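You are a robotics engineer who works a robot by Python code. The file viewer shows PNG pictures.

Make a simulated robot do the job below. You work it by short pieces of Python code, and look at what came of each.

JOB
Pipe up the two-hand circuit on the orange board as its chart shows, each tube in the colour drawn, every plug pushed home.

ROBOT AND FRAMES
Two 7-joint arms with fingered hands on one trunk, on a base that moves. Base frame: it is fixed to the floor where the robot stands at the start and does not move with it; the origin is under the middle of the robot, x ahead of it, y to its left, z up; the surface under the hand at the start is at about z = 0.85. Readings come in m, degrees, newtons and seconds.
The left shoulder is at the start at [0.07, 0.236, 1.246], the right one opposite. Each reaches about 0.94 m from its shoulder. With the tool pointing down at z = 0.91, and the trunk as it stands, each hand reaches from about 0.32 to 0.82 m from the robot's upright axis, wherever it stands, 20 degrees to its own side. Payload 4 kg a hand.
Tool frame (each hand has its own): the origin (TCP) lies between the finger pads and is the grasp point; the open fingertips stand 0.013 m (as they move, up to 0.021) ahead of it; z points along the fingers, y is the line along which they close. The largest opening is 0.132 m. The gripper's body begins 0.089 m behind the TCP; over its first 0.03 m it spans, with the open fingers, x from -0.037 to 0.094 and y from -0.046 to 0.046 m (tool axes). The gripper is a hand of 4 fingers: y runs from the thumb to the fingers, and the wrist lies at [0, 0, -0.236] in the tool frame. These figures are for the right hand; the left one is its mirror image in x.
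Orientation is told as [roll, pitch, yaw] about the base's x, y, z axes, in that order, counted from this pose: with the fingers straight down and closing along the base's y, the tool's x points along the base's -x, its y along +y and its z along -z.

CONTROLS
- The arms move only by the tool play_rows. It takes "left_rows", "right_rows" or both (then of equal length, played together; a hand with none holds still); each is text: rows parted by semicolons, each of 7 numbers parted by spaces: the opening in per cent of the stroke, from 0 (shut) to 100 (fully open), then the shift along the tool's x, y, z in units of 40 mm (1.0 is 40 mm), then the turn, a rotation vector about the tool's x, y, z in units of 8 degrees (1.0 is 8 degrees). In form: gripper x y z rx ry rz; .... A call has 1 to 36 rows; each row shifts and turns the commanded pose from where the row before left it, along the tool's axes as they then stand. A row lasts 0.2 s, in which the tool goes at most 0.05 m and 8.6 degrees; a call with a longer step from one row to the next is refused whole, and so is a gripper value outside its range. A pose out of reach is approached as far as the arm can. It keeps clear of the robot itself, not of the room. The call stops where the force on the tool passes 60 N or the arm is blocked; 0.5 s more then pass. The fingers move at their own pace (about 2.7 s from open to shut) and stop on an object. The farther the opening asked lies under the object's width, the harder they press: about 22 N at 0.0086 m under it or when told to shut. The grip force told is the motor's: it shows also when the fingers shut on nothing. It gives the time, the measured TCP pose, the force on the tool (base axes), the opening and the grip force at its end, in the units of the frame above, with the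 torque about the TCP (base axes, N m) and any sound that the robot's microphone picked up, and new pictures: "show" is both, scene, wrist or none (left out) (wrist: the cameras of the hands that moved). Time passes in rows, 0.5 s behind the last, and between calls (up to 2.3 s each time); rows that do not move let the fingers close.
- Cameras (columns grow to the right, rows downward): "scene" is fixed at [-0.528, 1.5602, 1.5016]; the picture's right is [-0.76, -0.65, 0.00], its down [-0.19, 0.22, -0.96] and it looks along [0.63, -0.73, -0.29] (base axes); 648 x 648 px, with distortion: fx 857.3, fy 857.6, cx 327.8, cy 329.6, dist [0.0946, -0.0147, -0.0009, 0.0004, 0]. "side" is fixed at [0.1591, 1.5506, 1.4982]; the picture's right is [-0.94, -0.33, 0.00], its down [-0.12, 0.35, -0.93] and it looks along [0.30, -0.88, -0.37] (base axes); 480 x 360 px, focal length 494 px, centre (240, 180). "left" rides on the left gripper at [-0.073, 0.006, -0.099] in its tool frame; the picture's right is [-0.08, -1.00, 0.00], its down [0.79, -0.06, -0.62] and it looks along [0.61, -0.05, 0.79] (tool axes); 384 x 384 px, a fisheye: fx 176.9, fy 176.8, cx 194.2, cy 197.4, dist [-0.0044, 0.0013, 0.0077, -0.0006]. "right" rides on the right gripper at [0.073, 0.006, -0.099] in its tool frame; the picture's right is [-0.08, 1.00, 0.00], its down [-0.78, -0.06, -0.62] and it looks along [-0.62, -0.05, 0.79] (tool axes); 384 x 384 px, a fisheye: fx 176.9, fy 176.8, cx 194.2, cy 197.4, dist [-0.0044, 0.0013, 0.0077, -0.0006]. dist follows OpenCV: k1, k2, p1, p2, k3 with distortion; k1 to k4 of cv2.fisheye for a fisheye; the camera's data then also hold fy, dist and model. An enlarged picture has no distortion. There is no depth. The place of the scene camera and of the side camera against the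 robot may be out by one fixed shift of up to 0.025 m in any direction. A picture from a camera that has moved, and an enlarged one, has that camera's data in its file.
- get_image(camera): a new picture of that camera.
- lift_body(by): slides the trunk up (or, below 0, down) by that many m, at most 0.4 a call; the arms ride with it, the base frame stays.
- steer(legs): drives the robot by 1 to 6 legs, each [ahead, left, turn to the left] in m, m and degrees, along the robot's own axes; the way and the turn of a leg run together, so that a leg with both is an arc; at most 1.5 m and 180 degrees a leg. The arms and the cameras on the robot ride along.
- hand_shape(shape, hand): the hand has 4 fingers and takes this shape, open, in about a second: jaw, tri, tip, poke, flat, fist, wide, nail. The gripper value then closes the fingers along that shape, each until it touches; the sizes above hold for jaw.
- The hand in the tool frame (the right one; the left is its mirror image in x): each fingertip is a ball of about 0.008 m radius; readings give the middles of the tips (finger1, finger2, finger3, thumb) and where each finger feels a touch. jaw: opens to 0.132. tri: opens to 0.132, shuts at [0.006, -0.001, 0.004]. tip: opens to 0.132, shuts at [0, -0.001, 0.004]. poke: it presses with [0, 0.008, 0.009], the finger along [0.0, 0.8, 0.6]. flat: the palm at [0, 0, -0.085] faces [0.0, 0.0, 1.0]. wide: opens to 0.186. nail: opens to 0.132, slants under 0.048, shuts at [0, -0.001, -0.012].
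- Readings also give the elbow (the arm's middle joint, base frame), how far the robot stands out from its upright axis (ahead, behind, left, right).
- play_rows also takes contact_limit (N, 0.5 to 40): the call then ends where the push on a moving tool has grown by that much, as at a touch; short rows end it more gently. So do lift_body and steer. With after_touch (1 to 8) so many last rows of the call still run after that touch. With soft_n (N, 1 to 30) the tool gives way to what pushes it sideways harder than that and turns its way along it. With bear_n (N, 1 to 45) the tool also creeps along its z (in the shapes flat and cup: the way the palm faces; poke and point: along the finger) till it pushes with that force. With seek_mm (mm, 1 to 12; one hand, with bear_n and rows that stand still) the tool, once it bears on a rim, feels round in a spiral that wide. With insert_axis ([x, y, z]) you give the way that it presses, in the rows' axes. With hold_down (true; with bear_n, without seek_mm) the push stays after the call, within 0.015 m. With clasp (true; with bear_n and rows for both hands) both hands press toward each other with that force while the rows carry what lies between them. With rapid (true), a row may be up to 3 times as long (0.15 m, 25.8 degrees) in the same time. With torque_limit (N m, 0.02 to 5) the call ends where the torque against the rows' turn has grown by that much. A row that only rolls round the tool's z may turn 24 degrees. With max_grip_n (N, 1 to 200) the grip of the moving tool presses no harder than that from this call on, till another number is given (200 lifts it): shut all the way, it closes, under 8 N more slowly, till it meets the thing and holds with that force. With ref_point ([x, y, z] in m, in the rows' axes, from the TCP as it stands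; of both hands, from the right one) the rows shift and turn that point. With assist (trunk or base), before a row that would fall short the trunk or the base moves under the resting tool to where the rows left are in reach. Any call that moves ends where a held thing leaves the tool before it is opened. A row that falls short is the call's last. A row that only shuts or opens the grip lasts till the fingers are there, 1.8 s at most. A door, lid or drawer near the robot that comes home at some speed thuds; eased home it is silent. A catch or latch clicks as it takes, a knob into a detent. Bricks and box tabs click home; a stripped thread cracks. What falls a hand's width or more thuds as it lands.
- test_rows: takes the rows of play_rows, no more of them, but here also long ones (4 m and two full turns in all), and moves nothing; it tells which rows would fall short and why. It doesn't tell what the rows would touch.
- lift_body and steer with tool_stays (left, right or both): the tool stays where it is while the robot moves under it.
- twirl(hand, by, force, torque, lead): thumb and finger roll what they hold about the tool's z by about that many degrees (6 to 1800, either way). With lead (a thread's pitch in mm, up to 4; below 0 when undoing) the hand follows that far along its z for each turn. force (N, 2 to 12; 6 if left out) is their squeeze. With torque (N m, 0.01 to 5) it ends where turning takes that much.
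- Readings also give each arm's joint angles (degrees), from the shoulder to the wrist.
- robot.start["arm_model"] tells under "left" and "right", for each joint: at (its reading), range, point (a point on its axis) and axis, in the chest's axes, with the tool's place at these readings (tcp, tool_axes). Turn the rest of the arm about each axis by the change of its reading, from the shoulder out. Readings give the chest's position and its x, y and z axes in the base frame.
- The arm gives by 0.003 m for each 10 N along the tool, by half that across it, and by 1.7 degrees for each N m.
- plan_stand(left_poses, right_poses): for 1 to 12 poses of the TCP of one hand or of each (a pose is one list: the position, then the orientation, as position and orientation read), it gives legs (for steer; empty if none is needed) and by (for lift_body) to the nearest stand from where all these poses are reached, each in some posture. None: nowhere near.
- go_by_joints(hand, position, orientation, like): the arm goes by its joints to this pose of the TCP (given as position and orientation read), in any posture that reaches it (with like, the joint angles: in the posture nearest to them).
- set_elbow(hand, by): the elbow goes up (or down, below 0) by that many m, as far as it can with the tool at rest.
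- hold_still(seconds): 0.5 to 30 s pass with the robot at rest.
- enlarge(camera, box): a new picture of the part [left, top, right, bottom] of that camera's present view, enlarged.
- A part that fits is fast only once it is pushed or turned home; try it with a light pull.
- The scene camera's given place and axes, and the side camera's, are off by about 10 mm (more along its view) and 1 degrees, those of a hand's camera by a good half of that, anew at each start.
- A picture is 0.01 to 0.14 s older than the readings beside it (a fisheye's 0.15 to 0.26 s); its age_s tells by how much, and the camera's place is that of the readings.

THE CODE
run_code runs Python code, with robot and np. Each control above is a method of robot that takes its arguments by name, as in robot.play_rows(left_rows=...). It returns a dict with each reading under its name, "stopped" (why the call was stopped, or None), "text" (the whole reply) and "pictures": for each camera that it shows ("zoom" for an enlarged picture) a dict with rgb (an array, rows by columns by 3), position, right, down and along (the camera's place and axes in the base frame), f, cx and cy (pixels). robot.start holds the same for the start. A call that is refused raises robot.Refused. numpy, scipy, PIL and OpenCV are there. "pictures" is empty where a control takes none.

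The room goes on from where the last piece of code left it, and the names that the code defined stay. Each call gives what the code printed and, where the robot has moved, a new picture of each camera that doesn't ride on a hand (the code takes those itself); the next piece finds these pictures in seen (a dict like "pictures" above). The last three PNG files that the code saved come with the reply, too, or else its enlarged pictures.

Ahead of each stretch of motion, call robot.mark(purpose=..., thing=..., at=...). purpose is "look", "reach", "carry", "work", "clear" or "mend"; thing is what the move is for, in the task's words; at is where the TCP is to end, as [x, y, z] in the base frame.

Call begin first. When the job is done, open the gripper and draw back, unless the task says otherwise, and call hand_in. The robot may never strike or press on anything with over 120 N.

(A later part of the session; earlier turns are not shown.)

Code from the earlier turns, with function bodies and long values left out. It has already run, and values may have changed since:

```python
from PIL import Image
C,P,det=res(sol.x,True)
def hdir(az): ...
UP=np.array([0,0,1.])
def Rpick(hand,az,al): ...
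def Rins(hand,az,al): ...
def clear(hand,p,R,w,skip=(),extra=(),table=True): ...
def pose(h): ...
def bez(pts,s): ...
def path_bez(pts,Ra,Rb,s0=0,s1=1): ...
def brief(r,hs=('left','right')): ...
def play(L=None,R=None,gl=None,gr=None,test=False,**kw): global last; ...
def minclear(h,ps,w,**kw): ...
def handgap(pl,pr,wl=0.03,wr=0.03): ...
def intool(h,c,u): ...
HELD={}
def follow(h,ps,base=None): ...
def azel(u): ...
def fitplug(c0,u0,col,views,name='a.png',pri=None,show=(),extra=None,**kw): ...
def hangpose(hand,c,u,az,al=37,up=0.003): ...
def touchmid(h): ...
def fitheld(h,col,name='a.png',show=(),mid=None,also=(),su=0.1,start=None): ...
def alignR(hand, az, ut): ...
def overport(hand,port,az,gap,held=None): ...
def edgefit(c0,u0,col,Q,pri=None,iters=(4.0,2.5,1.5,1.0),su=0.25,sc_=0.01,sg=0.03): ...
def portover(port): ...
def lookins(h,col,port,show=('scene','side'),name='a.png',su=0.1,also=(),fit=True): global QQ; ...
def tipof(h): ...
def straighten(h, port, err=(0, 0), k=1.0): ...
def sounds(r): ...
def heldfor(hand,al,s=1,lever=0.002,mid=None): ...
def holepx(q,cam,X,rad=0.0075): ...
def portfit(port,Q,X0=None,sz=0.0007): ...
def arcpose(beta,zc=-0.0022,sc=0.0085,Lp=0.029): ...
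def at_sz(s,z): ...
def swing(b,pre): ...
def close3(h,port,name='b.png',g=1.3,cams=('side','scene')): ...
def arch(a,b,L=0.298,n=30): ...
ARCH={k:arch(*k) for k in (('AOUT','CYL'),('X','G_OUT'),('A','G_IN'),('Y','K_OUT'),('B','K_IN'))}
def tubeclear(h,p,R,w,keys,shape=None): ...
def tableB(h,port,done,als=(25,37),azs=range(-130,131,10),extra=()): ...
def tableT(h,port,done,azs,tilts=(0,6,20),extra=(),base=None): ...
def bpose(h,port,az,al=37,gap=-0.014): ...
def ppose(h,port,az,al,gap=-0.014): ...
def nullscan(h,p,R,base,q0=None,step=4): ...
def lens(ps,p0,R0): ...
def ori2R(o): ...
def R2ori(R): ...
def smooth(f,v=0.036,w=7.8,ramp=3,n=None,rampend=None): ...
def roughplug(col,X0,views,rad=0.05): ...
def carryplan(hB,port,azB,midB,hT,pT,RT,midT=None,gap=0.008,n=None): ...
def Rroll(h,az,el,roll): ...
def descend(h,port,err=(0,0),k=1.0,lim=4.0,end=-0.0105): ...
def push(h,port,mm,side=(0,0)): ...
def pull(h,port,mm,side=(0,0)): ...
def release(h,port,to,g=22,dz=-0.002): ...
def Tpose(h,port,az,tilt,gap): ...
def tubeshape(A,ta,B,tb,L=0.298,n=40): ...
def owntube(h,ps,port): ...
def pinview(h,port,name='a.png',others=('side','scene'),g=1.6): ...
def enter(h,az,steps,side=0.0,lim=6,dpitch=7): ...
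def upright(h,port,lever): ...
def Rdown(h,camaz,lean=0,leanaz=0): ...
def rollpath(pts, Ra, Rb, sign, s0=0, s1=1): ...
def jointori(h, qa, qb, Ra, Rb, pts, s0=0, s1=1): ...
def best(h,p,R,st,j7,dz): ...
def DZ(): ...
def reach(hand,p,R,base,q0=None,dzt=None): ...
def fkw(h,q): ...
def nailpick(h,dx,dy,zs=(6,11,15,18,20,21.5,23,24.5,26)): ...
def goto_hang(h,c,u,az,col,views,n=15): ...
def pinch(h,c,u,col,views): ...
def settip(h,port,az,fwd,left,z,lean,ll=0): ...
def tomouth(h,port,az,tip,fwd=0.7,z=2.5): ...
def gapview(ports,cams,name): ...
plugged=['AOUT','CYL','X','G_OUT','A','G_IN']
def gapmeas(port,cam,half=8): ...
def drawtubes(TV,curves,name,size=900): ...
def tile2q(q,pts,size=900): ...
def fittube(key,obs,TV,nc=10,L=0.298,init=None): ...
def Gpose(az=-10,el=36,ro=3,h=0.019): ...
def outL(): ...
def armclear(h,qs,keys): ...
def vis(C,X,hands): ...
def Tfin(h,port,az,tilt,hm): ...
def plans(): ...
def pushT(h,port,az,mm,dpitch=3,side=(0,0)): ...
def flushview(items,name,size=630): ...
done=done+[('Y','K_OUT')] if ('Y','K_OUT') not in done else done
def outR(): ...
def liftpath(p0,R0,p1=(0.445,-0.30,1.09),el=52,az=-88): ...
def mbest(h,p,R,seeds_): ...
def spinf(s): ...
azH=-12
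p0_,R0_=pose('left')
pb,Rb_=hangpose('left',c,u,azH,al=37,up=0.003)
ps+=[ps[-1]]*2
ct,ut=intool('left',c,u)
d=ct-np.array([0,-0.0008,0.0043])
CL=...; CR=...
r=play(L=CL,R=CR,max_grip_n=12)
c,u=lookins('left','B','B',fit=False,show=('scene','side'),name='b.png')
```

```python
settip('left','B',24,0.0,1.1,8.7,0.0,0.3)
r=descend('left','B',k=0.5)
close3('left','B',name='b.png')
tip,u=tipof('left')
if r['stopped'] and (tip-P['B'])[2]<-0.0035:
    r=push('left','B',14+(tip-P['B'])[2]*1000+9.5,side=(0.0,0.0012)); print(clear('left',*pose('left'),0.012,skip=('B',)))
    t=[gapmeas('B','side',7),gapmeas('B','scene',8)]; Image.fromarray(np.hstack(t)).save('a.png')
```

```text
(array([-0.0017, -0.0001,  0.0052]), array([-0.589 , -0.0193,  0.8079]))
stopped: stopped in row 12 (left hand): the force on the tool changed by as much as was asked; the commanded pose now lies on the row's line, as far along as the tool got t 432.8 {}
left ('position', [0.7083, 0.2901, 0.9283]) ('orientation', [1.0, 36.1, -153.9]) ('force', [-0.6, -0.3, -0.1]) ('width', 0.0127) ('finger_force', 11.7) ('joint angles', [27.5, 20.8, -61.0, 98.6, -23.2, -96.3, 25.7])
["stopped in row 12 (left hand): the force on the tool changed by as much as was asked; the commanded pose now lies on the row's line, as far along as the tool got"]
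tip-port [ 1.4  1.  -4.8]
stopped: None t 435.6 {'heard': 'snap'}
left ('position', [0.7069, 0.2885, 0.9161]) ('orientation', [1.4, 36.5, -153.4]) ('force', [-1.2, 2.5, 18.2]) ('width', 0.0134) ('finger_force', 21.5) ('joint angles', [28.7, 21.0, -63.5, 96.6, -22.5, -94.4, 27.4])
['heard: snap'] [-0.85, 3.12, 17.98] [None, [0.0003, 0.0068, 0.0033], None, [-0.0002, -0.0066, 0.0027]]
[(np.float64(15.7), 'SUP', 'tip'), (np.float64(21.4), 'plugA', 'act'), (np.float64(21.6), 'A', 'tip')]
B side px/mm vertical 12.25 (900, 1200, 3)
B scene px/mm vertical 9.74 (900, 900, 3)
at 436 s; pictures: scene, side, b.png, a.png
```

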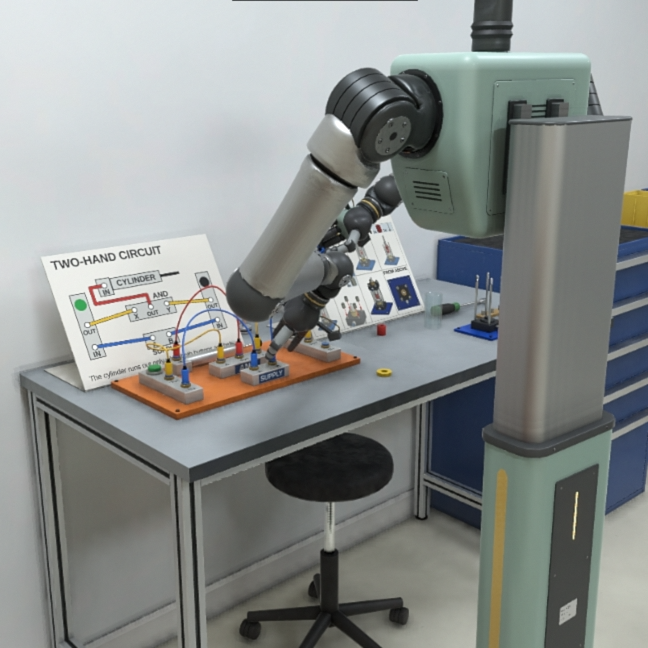

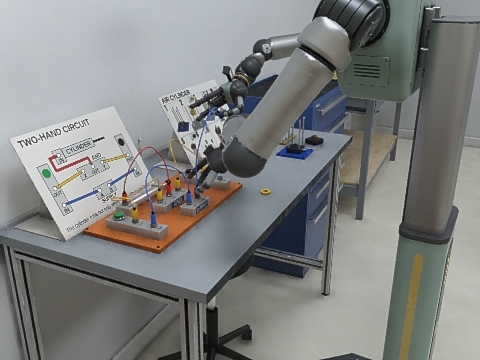

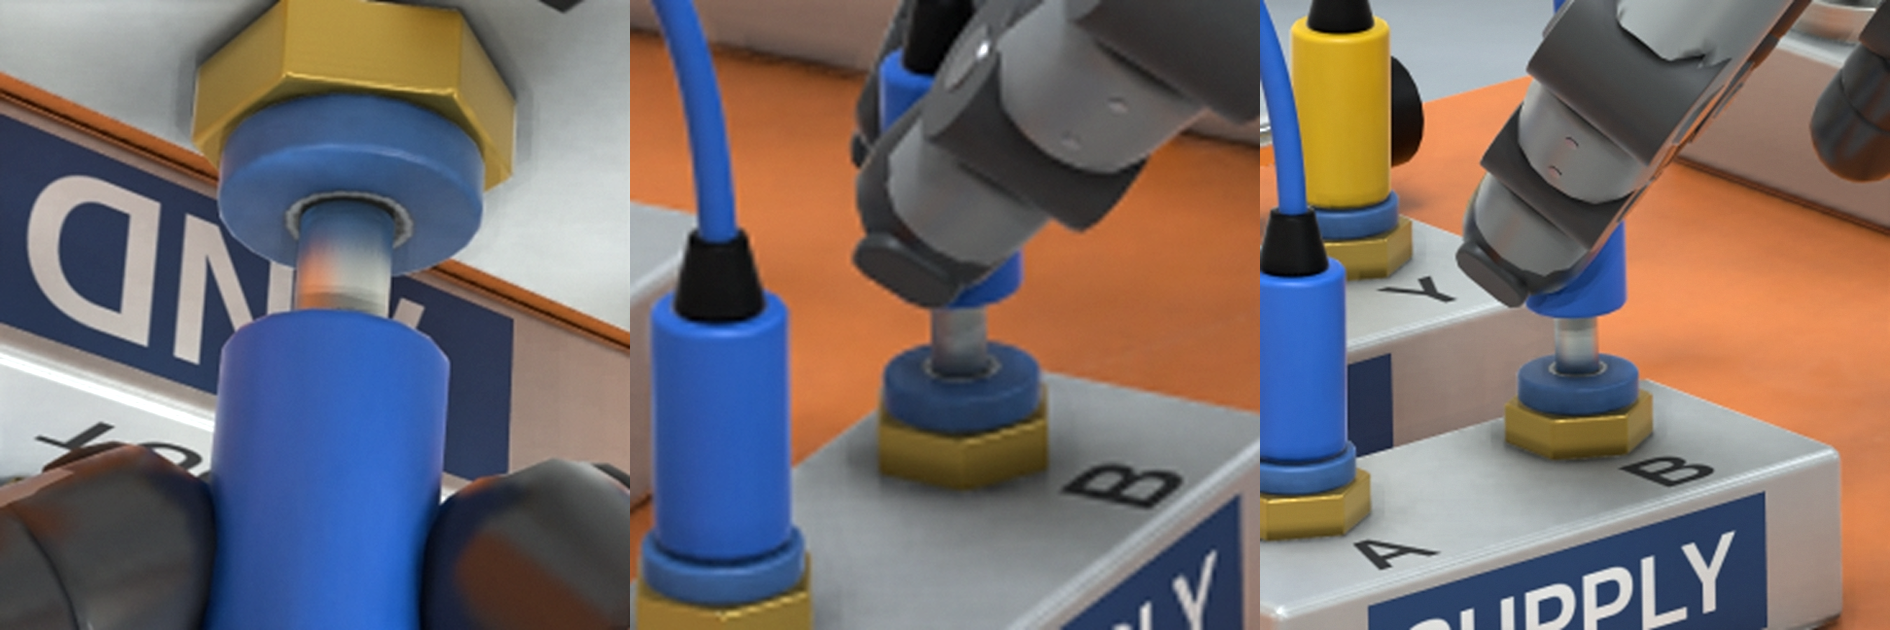

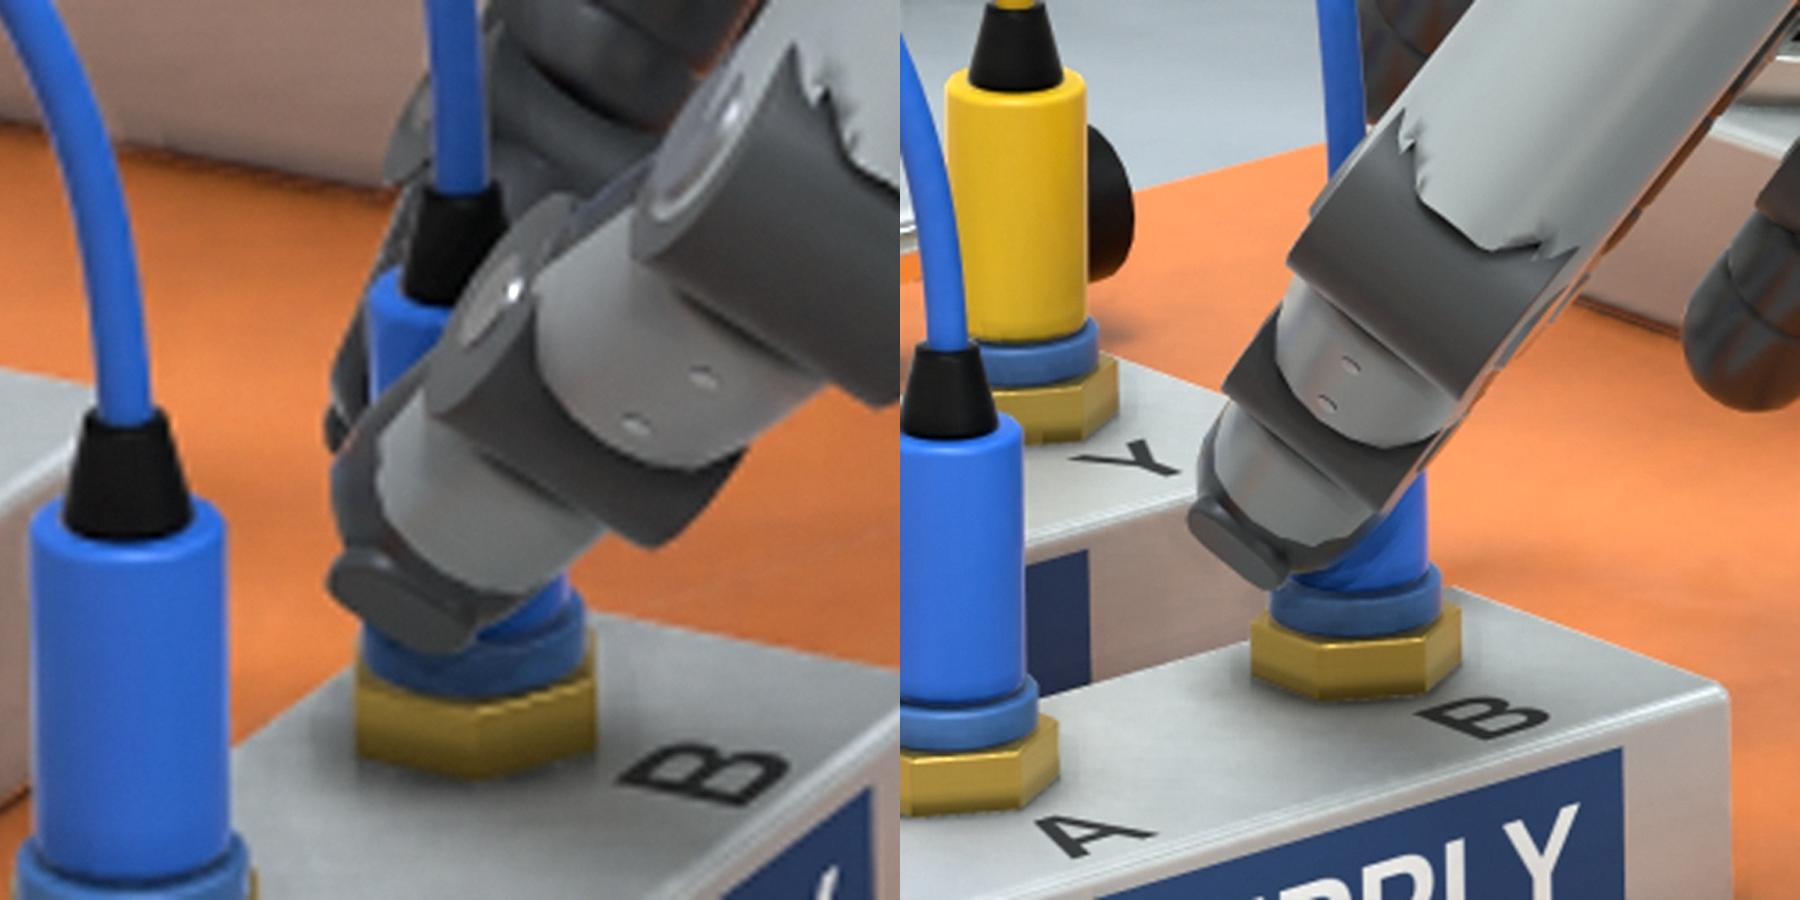

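```python
r=pull('left','B',12.5); plugged.append('B')
c,u,Q=fitheld('right','B',su=0.1,show=('side','scene'))
azK=32
for tl in (-2,0,2): print(tl,[clear('right',*Tpose('right','K_IN',az,tl,0.002),0.012,skip=('K_IN',))[0] for az in (26,32,40)])
print([(t,hm,clear('right',*Tfin('right','K_IN',azK,t,hm),0.012,skip=('K_IN',))[0]) for t,hm in ((0,0.029),(3,0.024),(7,0.019),(11,0.011))])
```

```text
stopped: None t 437.1 {}
left ('position', [0.7082, 0.2888, 0.9191]) ('orientation', [1.4, 36.1, -153.7]) ('force', [-1.2, -1.8, -10.2]) ('width', 0.0127) ('finger_force', 22.1) ('joint angles', [28.1, 21.3, -62.7, 97.8, -22.7, -94.8, 26.9])
[] [-0.6, -1.57, -8.69]
plug [0.6903 0.1387 1.1161] az -97.5 el -66.9 [48, array([0.023])] med 0.05
held right [ -0.5  -2.9 -11.9] [-0.992  0.014  0.122] alpha 83.0 skew 0.8
-2 [(np.float64(13.6), 'table', 'back'), (np.float64(10.1), 'board', 'back'), (np.float64(9.6), 'board', 'back')]
0 [(np.float64(16.8), 'board', 'back'), (np.float64(13.1), 'board', 'back'), (np.float64(12.7), 'board', 'back')]
2 [(np.float64(19.6), 'board', 'back'), (np.float64(16.2), 'board', 'back'), (np.float64(15.8), 'board', 'back')]
[(0, 0.029, (np.float64(11.4), 'board', 'back')), (3, 0.024, (np.float64(12.8), 'board', 'back')), (7, 0.019, (np.float64(15.9), 'board', 'back')), (11, 0.011, (np.float64(13.1), 'K', 'act'))]
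at 437 s; pictures: scene, side, a.png
```

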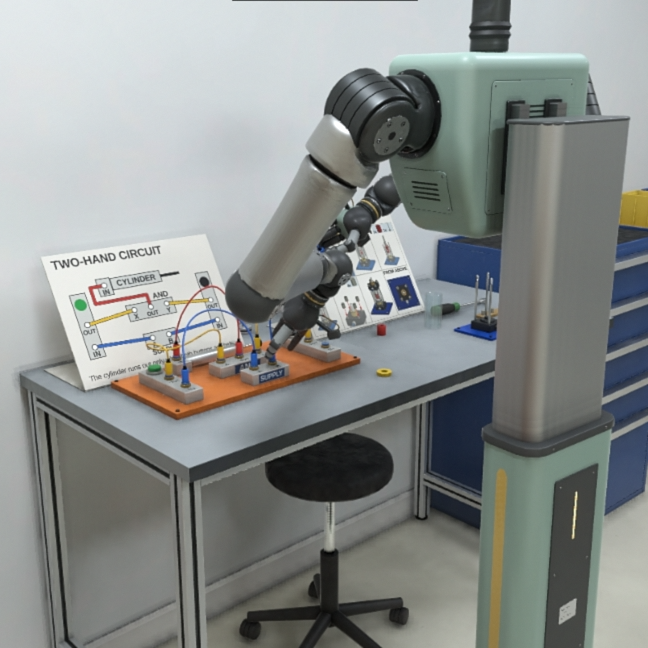

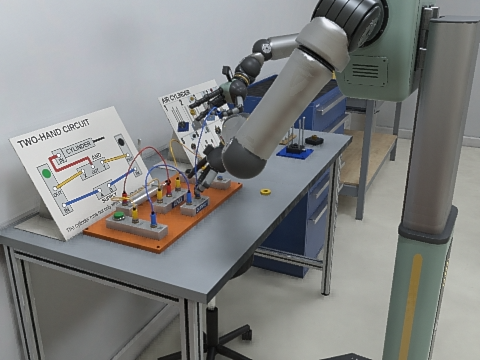

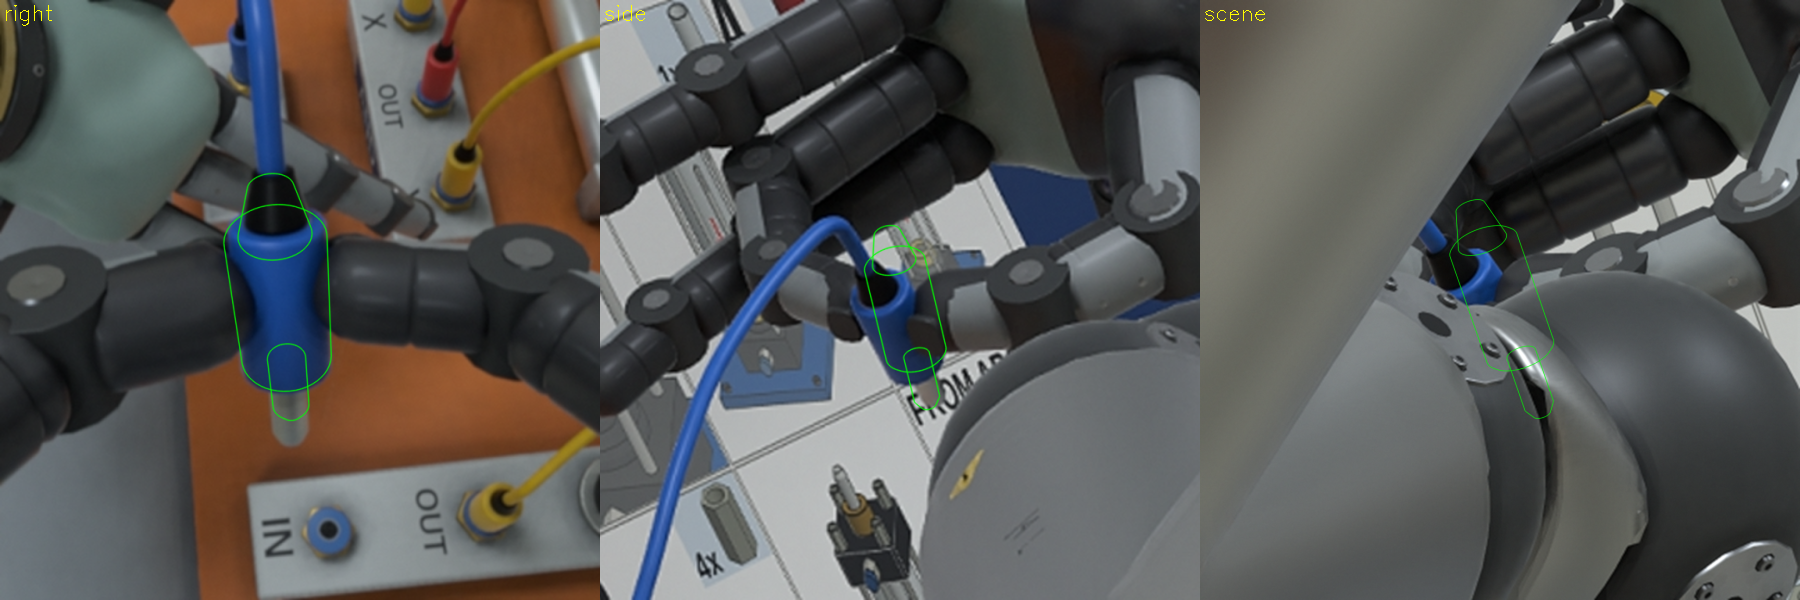

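```python
HELD['right']=(np.array([0.0,-0.0022,-0.0098]),np.array([-np.sin(np.radians(98)),0.0,np.cos(np.radians(98))])); azK=30
pwL=np.array([0.565,0.365,0.995]); RwL=Rins('left',-17,50)
def plans():
    pl0,Rl0=pose('left'); pr0,Rr0=pose('right'); pe,Re=Tpose('right','K_IN',azK,1,0.008)
    out=smooth(path_bez([pl0,pl0-Rl0[:,2]*0.05-hdir(24)*0.02,np.array([0.59,0.28,0.995]),pwL],Rl0,RwL,0.25,1),ramp=4,rampend=3,n=12)
    nx=[(pr0,Rr0)]*5+smooth(path_bez([pr0,np.array([0.69,0.115,1.04]),pe+UP*0.05-hdir(azK)*0.015,pe+UP*0.02,pe],Rr0,Re,0,0.85),v=0.022,rampend=4); nx+=[nx[-1]]*2
    out+=[out[-1]]*(len(nx)-len(out)); return out,nx,pe
out,nx,pe=plans(); hg=[handgap(a,b,0.03,0.012)[0] for a,b in zip(out,nx)]
cl=[int(clear('left',*x,0.029,skip=('plugB',))[0][0]) for x in out[:12]]; tl=[tubeclear('left',*x,0.029,done)[0] for x in out[:12]]
print(len(nx),follow('left',out),follow('right',nx),hg,cl,tl)
mc=minclear('right',nx,0.012); tr=min(tubeclear('right',*x,0.012,done) for x in nx); print(mc,tr,owntube('right',nx,'B')); tx=play(L=out,R=nx,test=True); print(tx[:100])
assert tx.startswith('every') and min(hg)>35 and min(cl)>8 and min(tl)>8 and mc[0]>10 and tr[0]>15
release('left','B',pwL,dz=-0.004)
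out,nx,pe=plans(); assert play(L=out,R=nx,test=True).startswith('every')
robot.mark(purpose='carry',thing='blue tube plug to black button IN',at=[float(v) for v in pe])
r=play(L=out,R=nx); brief(r); print(sounds(r),r.get('right_touch'),r['right_elbow'])
pinview('right','K_IN',others=('left',),g=1.3); c,u=lookins('right','B','K_IN',fit=False,show=('scene','side'),name='b.png')
```

```text
21 ([20, 18, 15, 12, 12, 15, 17, 16, 13, 10, 8, 8, 8, 8, 8, 8, 8, 8, 8, 8, 8], array([  68.,   35., -125.,  136.,  -67.,  -96.,   90.])) ([34, 30, 28, 28, 28, 28, 28, 30, 33, 37, 41, 44, 47, 48, 43, 38, 37, 37, 37, 37, 37], array([ -4.,  14., -17.,  79., -23.,  21.,  94.])) [66, 68, 75, 89, 106, 107, 106, 108, 120, 141, 151, 150, 145, 141, 140, 142, 146, 150, 151, 151, 151] [12, 20, 35, 57, 76, 87, 96, 105, 116, 124, 124, 124] [26, 33, 45, 65, 80, 90, 99, 108, 117, 129, 138, 141]
(np.float64(17.6), 'board', 'back', 18) (39, 'Y40', 'tip') [47, 47, 47, 47, 47, 47, 48, 50, 51, 53, 53, 53, 54, 54, 54, 54, 55, 55, 55, 55, 55]
every row is in reach
left fingertips at the last pose, as now bent (base frame): [[0.53, 0.297, 0.9
stopped: None t 438.9 {}
left ('position', [0.7071, 0.2898, 0.9172]) ('orientation', [1.5, 36.3, -153.6]) ('force', [0.8, 0.2, -0.2]) ('width', 0.0289) ('finger_force', 0.1) ('joint angles', [28.3, 21.4, -63.1, 97.6, -22.6, -94.6, 27.2])
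stopped: None t 443.2 {}
left ('position', [0.5656, 0.3658, 0.995]) ('orientation', [0.2, 49.7, 163.1]) ('force', [-0.4, -0.3, -0.1]) ('width', 0.0288) ('finger_force', 0.0) ('joint angles', [66.7, 36.3, -123.2, 136.8, -68.3, -96.7, 89.6])
right ('position', [0.7124, 0.1292, 0.9353]) ('orientation', [10.8, 88.7, -139.4]) ('force', [-0.6, 1.0, 0.4]) ('width', 0.0077) ('finger_force', 11.9) ('joint angles', [15.3, 34.0, -69.0, 79.8, 28.5, 19.2, 130.0])
[] [None, [-0.0002, 0.0042, -0.0092], None, [0.0001, -0.0089, -0.0104]] [0.2574, -0.148, 1.1347]
model tip px [448. 460.] hole px [450. 556.] px/mm 21.4 tip-port [-0.7 -0.7  8.1]
tip-port mm [-0.7 -0.7  8.1] lean deg [-7.9 -4.8]
at 443 s; pictures: scene, side, a.png, b.png
```

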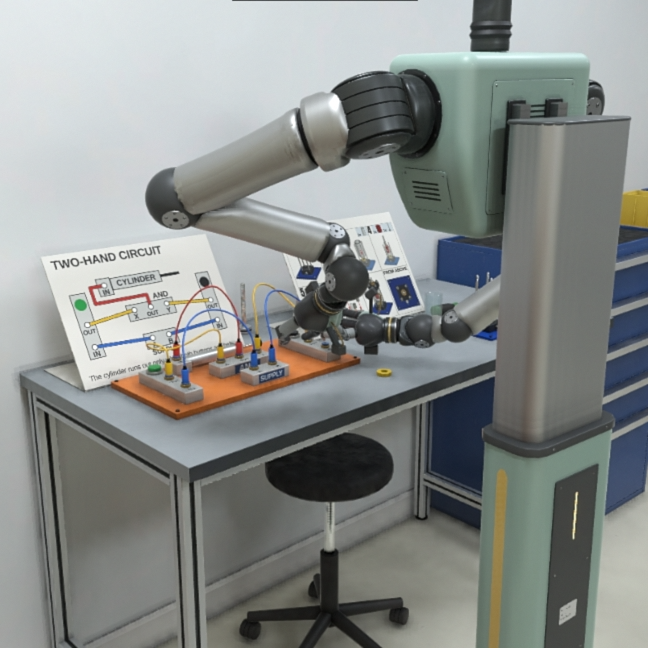

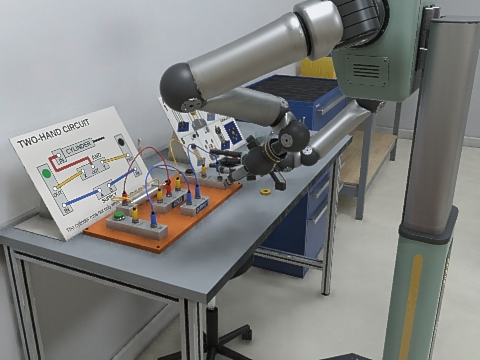

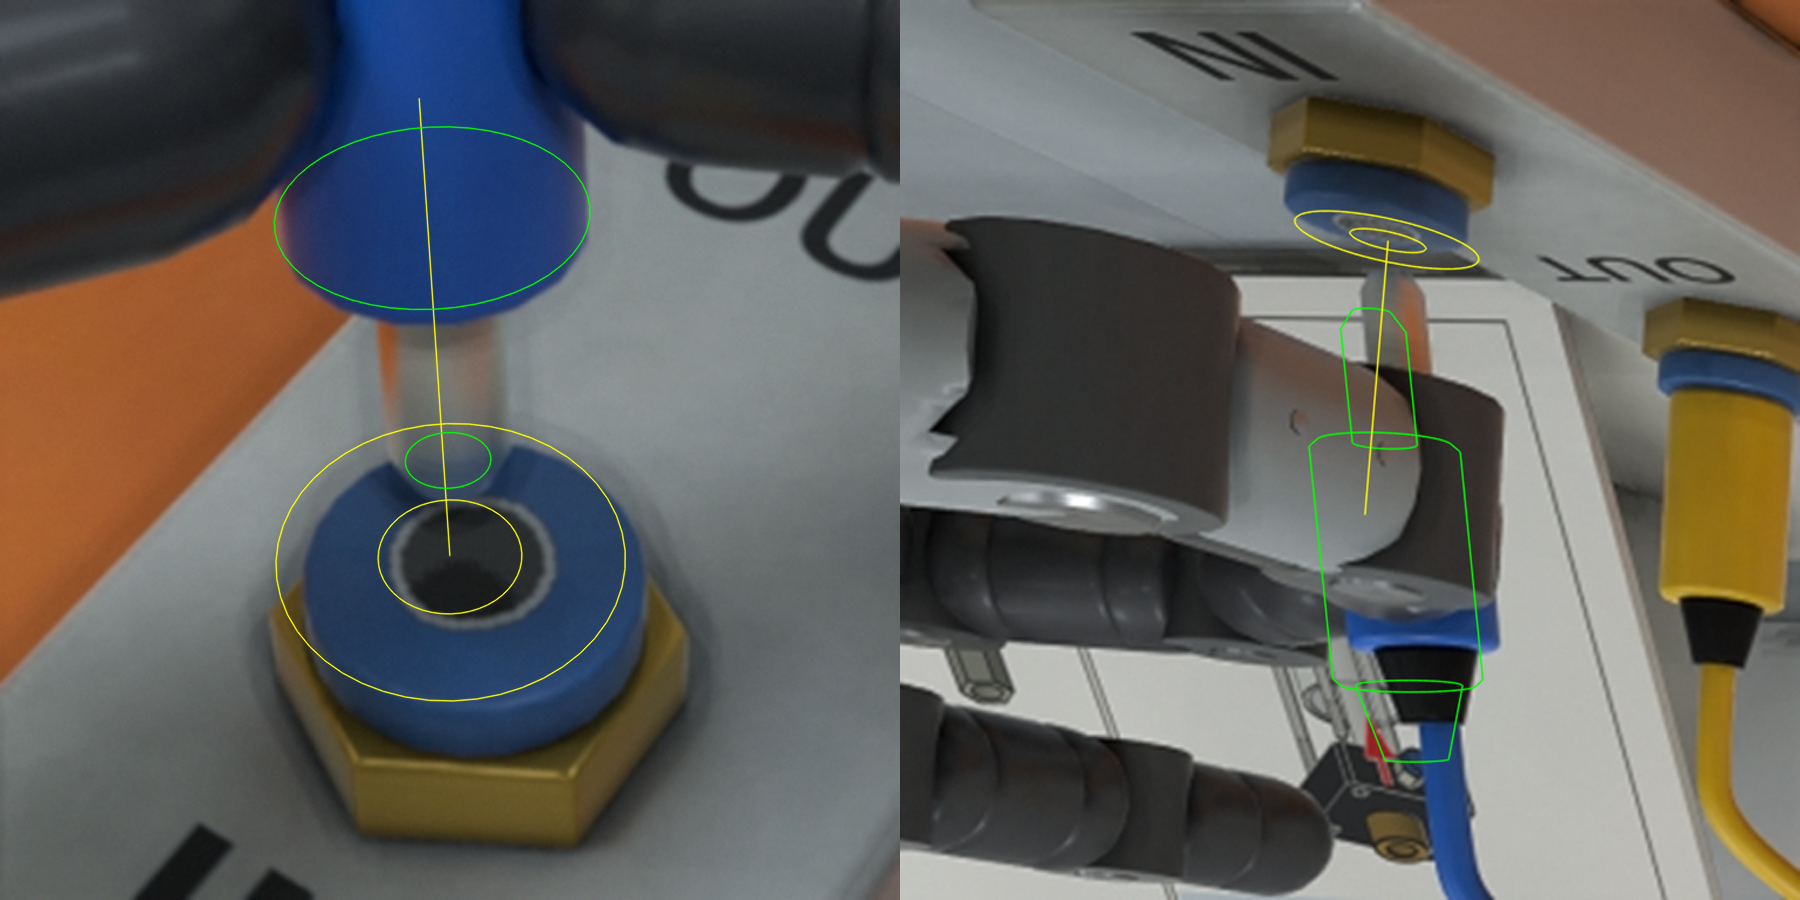

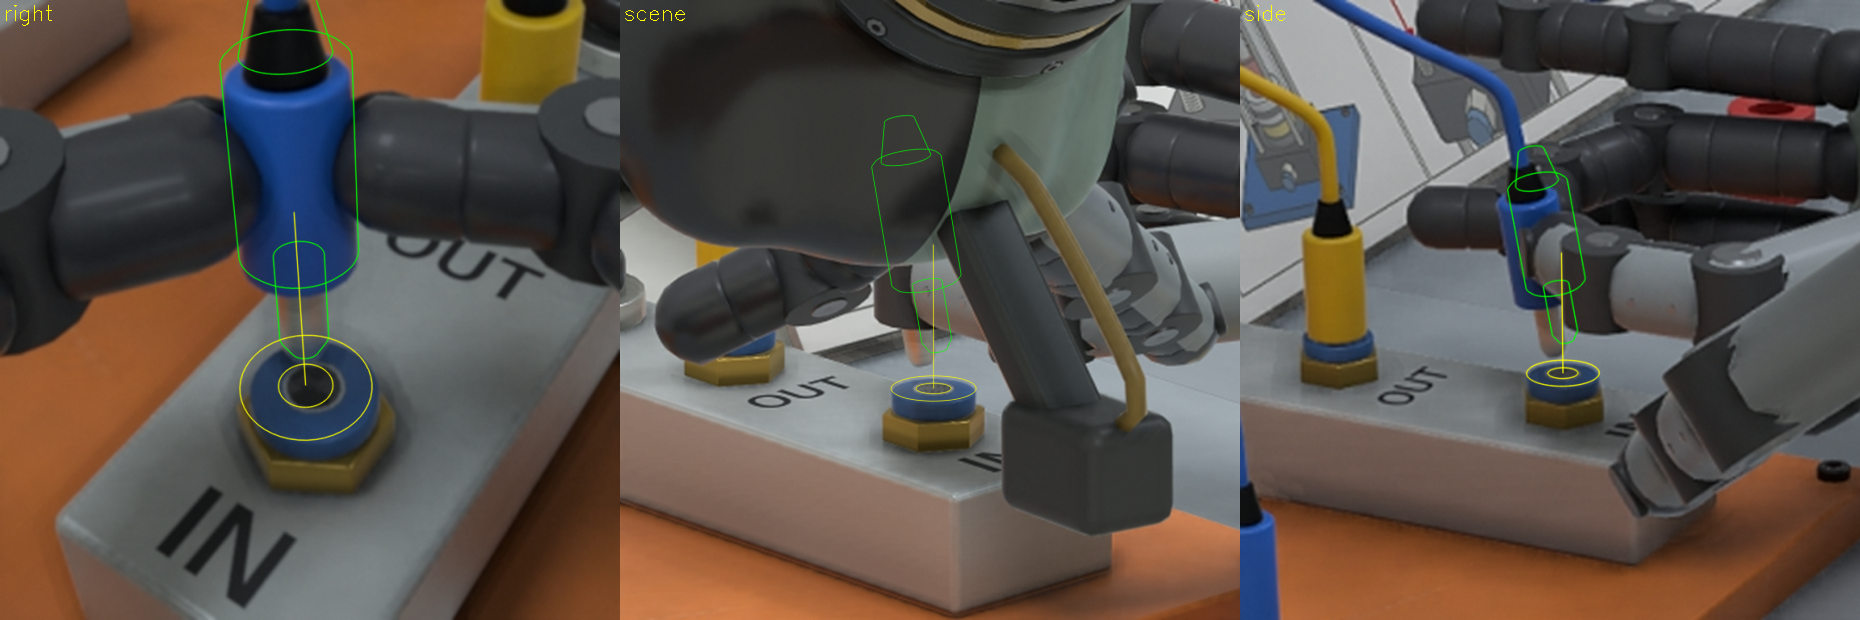

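```python
tomouth('right','K_IN',azK,settip('right','K_IN',azK,2.3,0.7,4.8,9.3,0.0),fwd=0.7,z=2.3); pinview('right','K_IN',others=('left',),g=1.3)
```

```text
(array([-0.0032, -0.0031, -0.0065]), array([-0.9902, -0.0036, -0.1396]))
stopped: None t 444.3 {}
right ('position', [0.7112, 0.1289, 0.9331]) ('orientation', [11.5, 88.9, -138.5]) ('force', [0.2, -0.1, -0.4]) ('width', 0.0077) ('finger_force', 11.7) ('joint angles', [16.0, 34.1, -70.4, 79.0, 29.8, 19.4, 131.0])
model tip px [444. 472.] hole px [468. 525.] px/mm 20.8 tip-port [0.5 1.5 2.6]
at 444 s; pictures: scene, side, a.png
```

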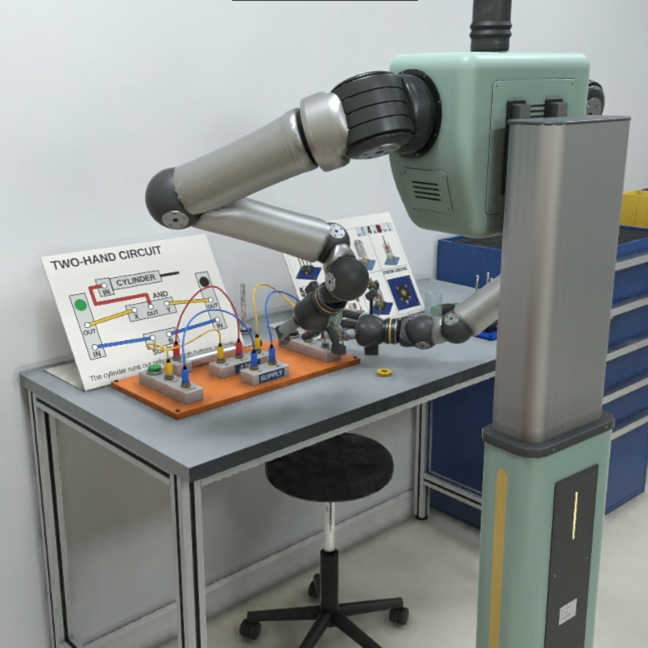

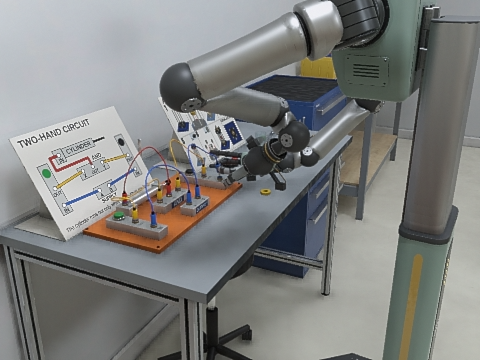

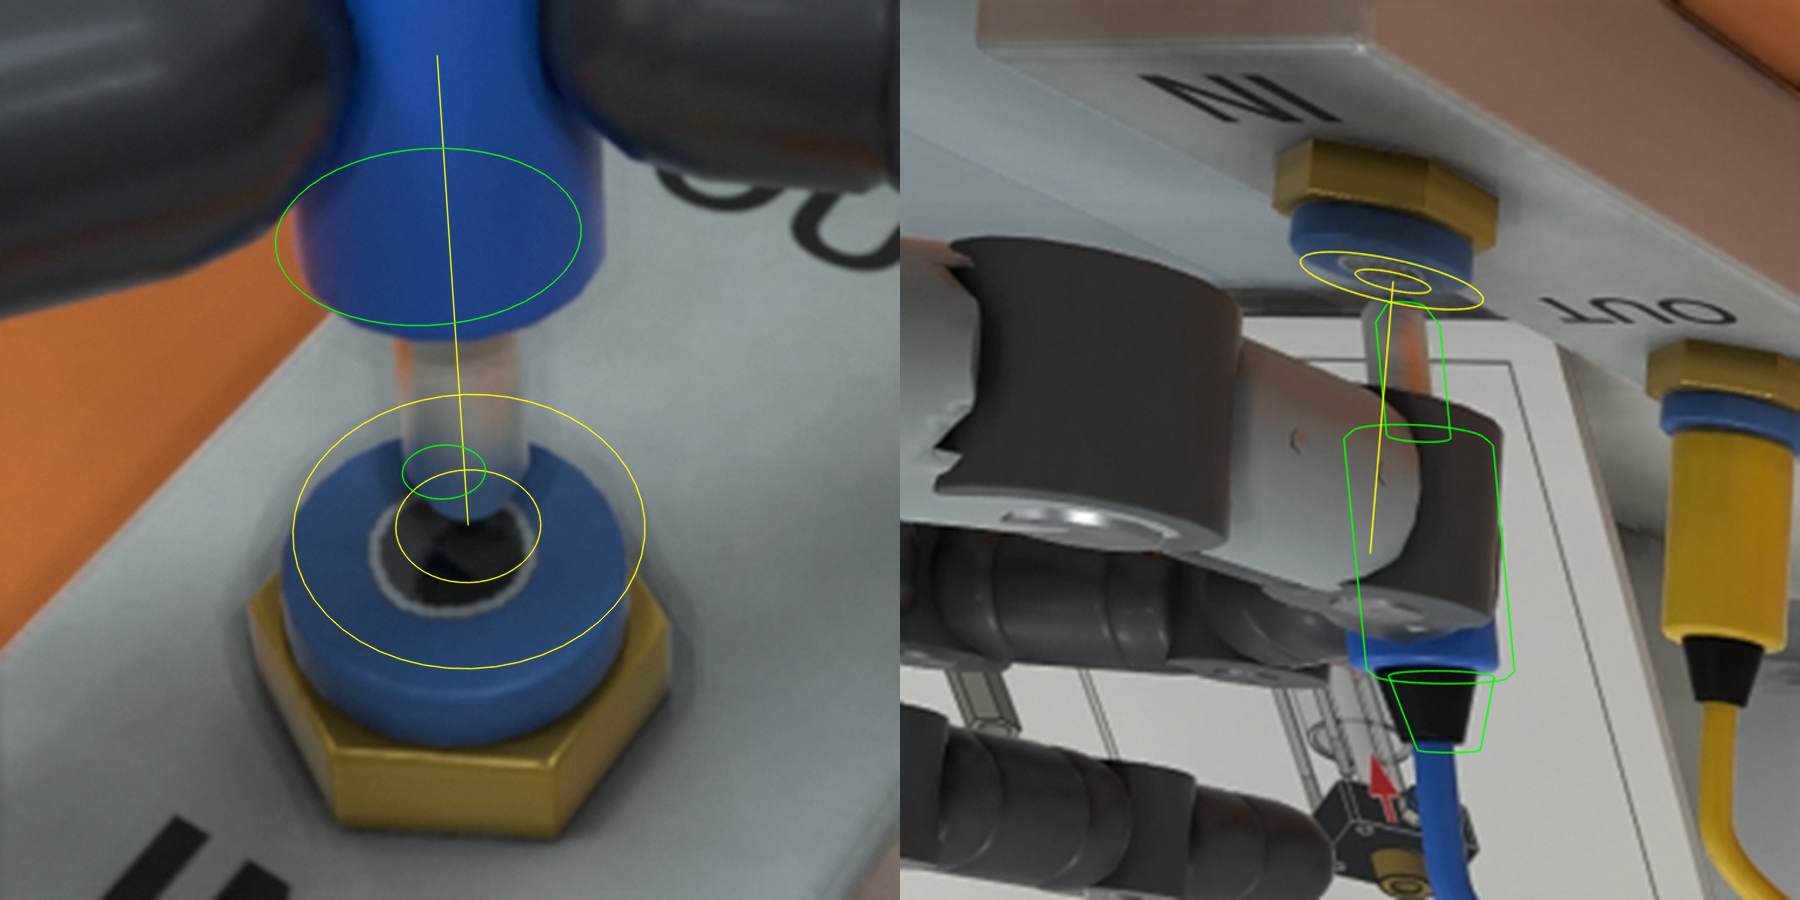

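```python
r=enter('right',azK,[(0.7,0.8),(1.1,2.0),(1.3,3.5),(1.5,5.1),(1.9,6.6),(2.6,7.9),(3.5,8.9),(4.5,9.7),(5.5,10.5),(6.2,11.4),(6.5,12.4)],side=0.0008,dpitch=7)
upright('right','K_IN',0.002); pinview('right','K_IN',others=('left',),g=1.3); print(clear('right',*pose('right'),0.012,skip=('K_IN',)))
```

```text
stopped: None t 447.3 {}
right ('position', [0.7059, 0.1261, 0.9202]) ('orientation', [0.3, 82.2, -149.8]) ('force', [2.7, 0.5, 2.7]) ('width', 0.0073) ('finger_force', 12.0) ('joint angles', [16.7, 37.0, -71.1, 83.8, 25.5, 11.7, 130.3])
[] [2.13, 0.5, 2.98] [None, [-0.0021, 0.0053, -0.0075], None, [-0.0017, -0.0097, -0.0079]]
pitch 7.8
model tip px [452. 561.] hole px [444. 457.] px/mm 20.3 tip-port [ 0.  0. -8.]
[(np.float64(22.7), 'K', 'act'), (np.float64(23.2), 'board', 'back'), (np.float64(23.2), 'table', 'back')]
at 447 s; pictures: scene, side, a.png
```

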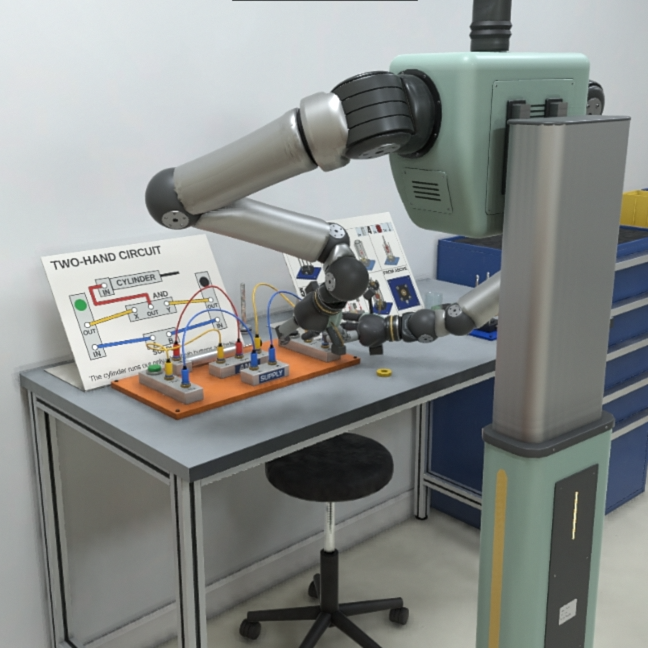

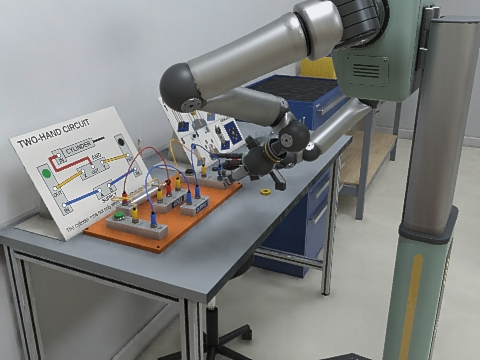

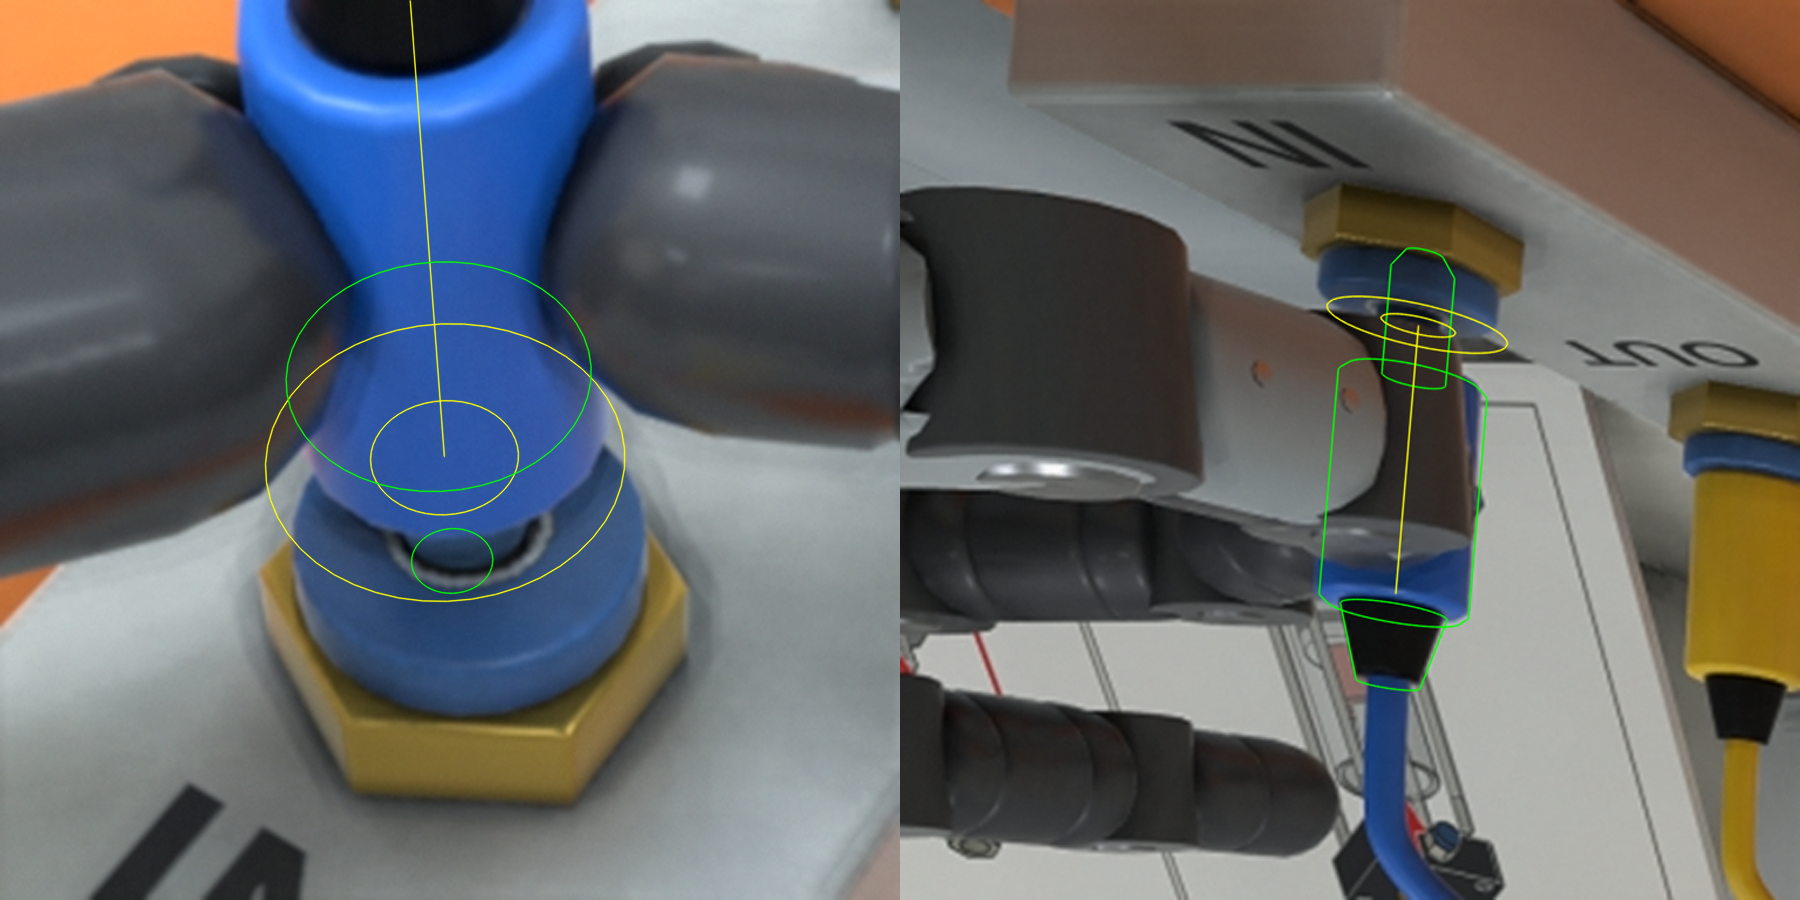

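```python
r=pushT('right','K_IN',azK,14.5,1.5,side=tuple(hdir(azK)[:2]*0.0006)); print(clear('right',*pose('right'),0.012,skip=('K_IN',)))
flushview([('K_IN','left'),('K_OUT','left'),('B','left'),('K_IN','side'),('K_OUT','side'),('K_IN','right')],'a.png')
```

```text
stopped: None t 449.8 {'heard': 'snap'}
right ('position', [0.7074, 0.1272, 0.9125]) ('orientation', [1.6, 81.1, -148.6]) ('force', [-2.6, 0.5, 17.0]) ('width', 0.0057) ('finger_force', 21.7) ('joint angles', [16.9, 36.3, -71.0, 82.4, 24.5, 11.4, 130.2])
['heard: snap'] [-2.22, -0.87, 16.66] [None, [-0.0017, 0.0053, -0.007], None, [-0.0031, -0.0075, -0.0077]]
[(np.float64(15.2), 'K', 'act'), (np.float64(17.8), 'table', 'back'), (np.float64(18.6), 'board', 'back')]
at 450 s; pictures: scene, side, a.png
```

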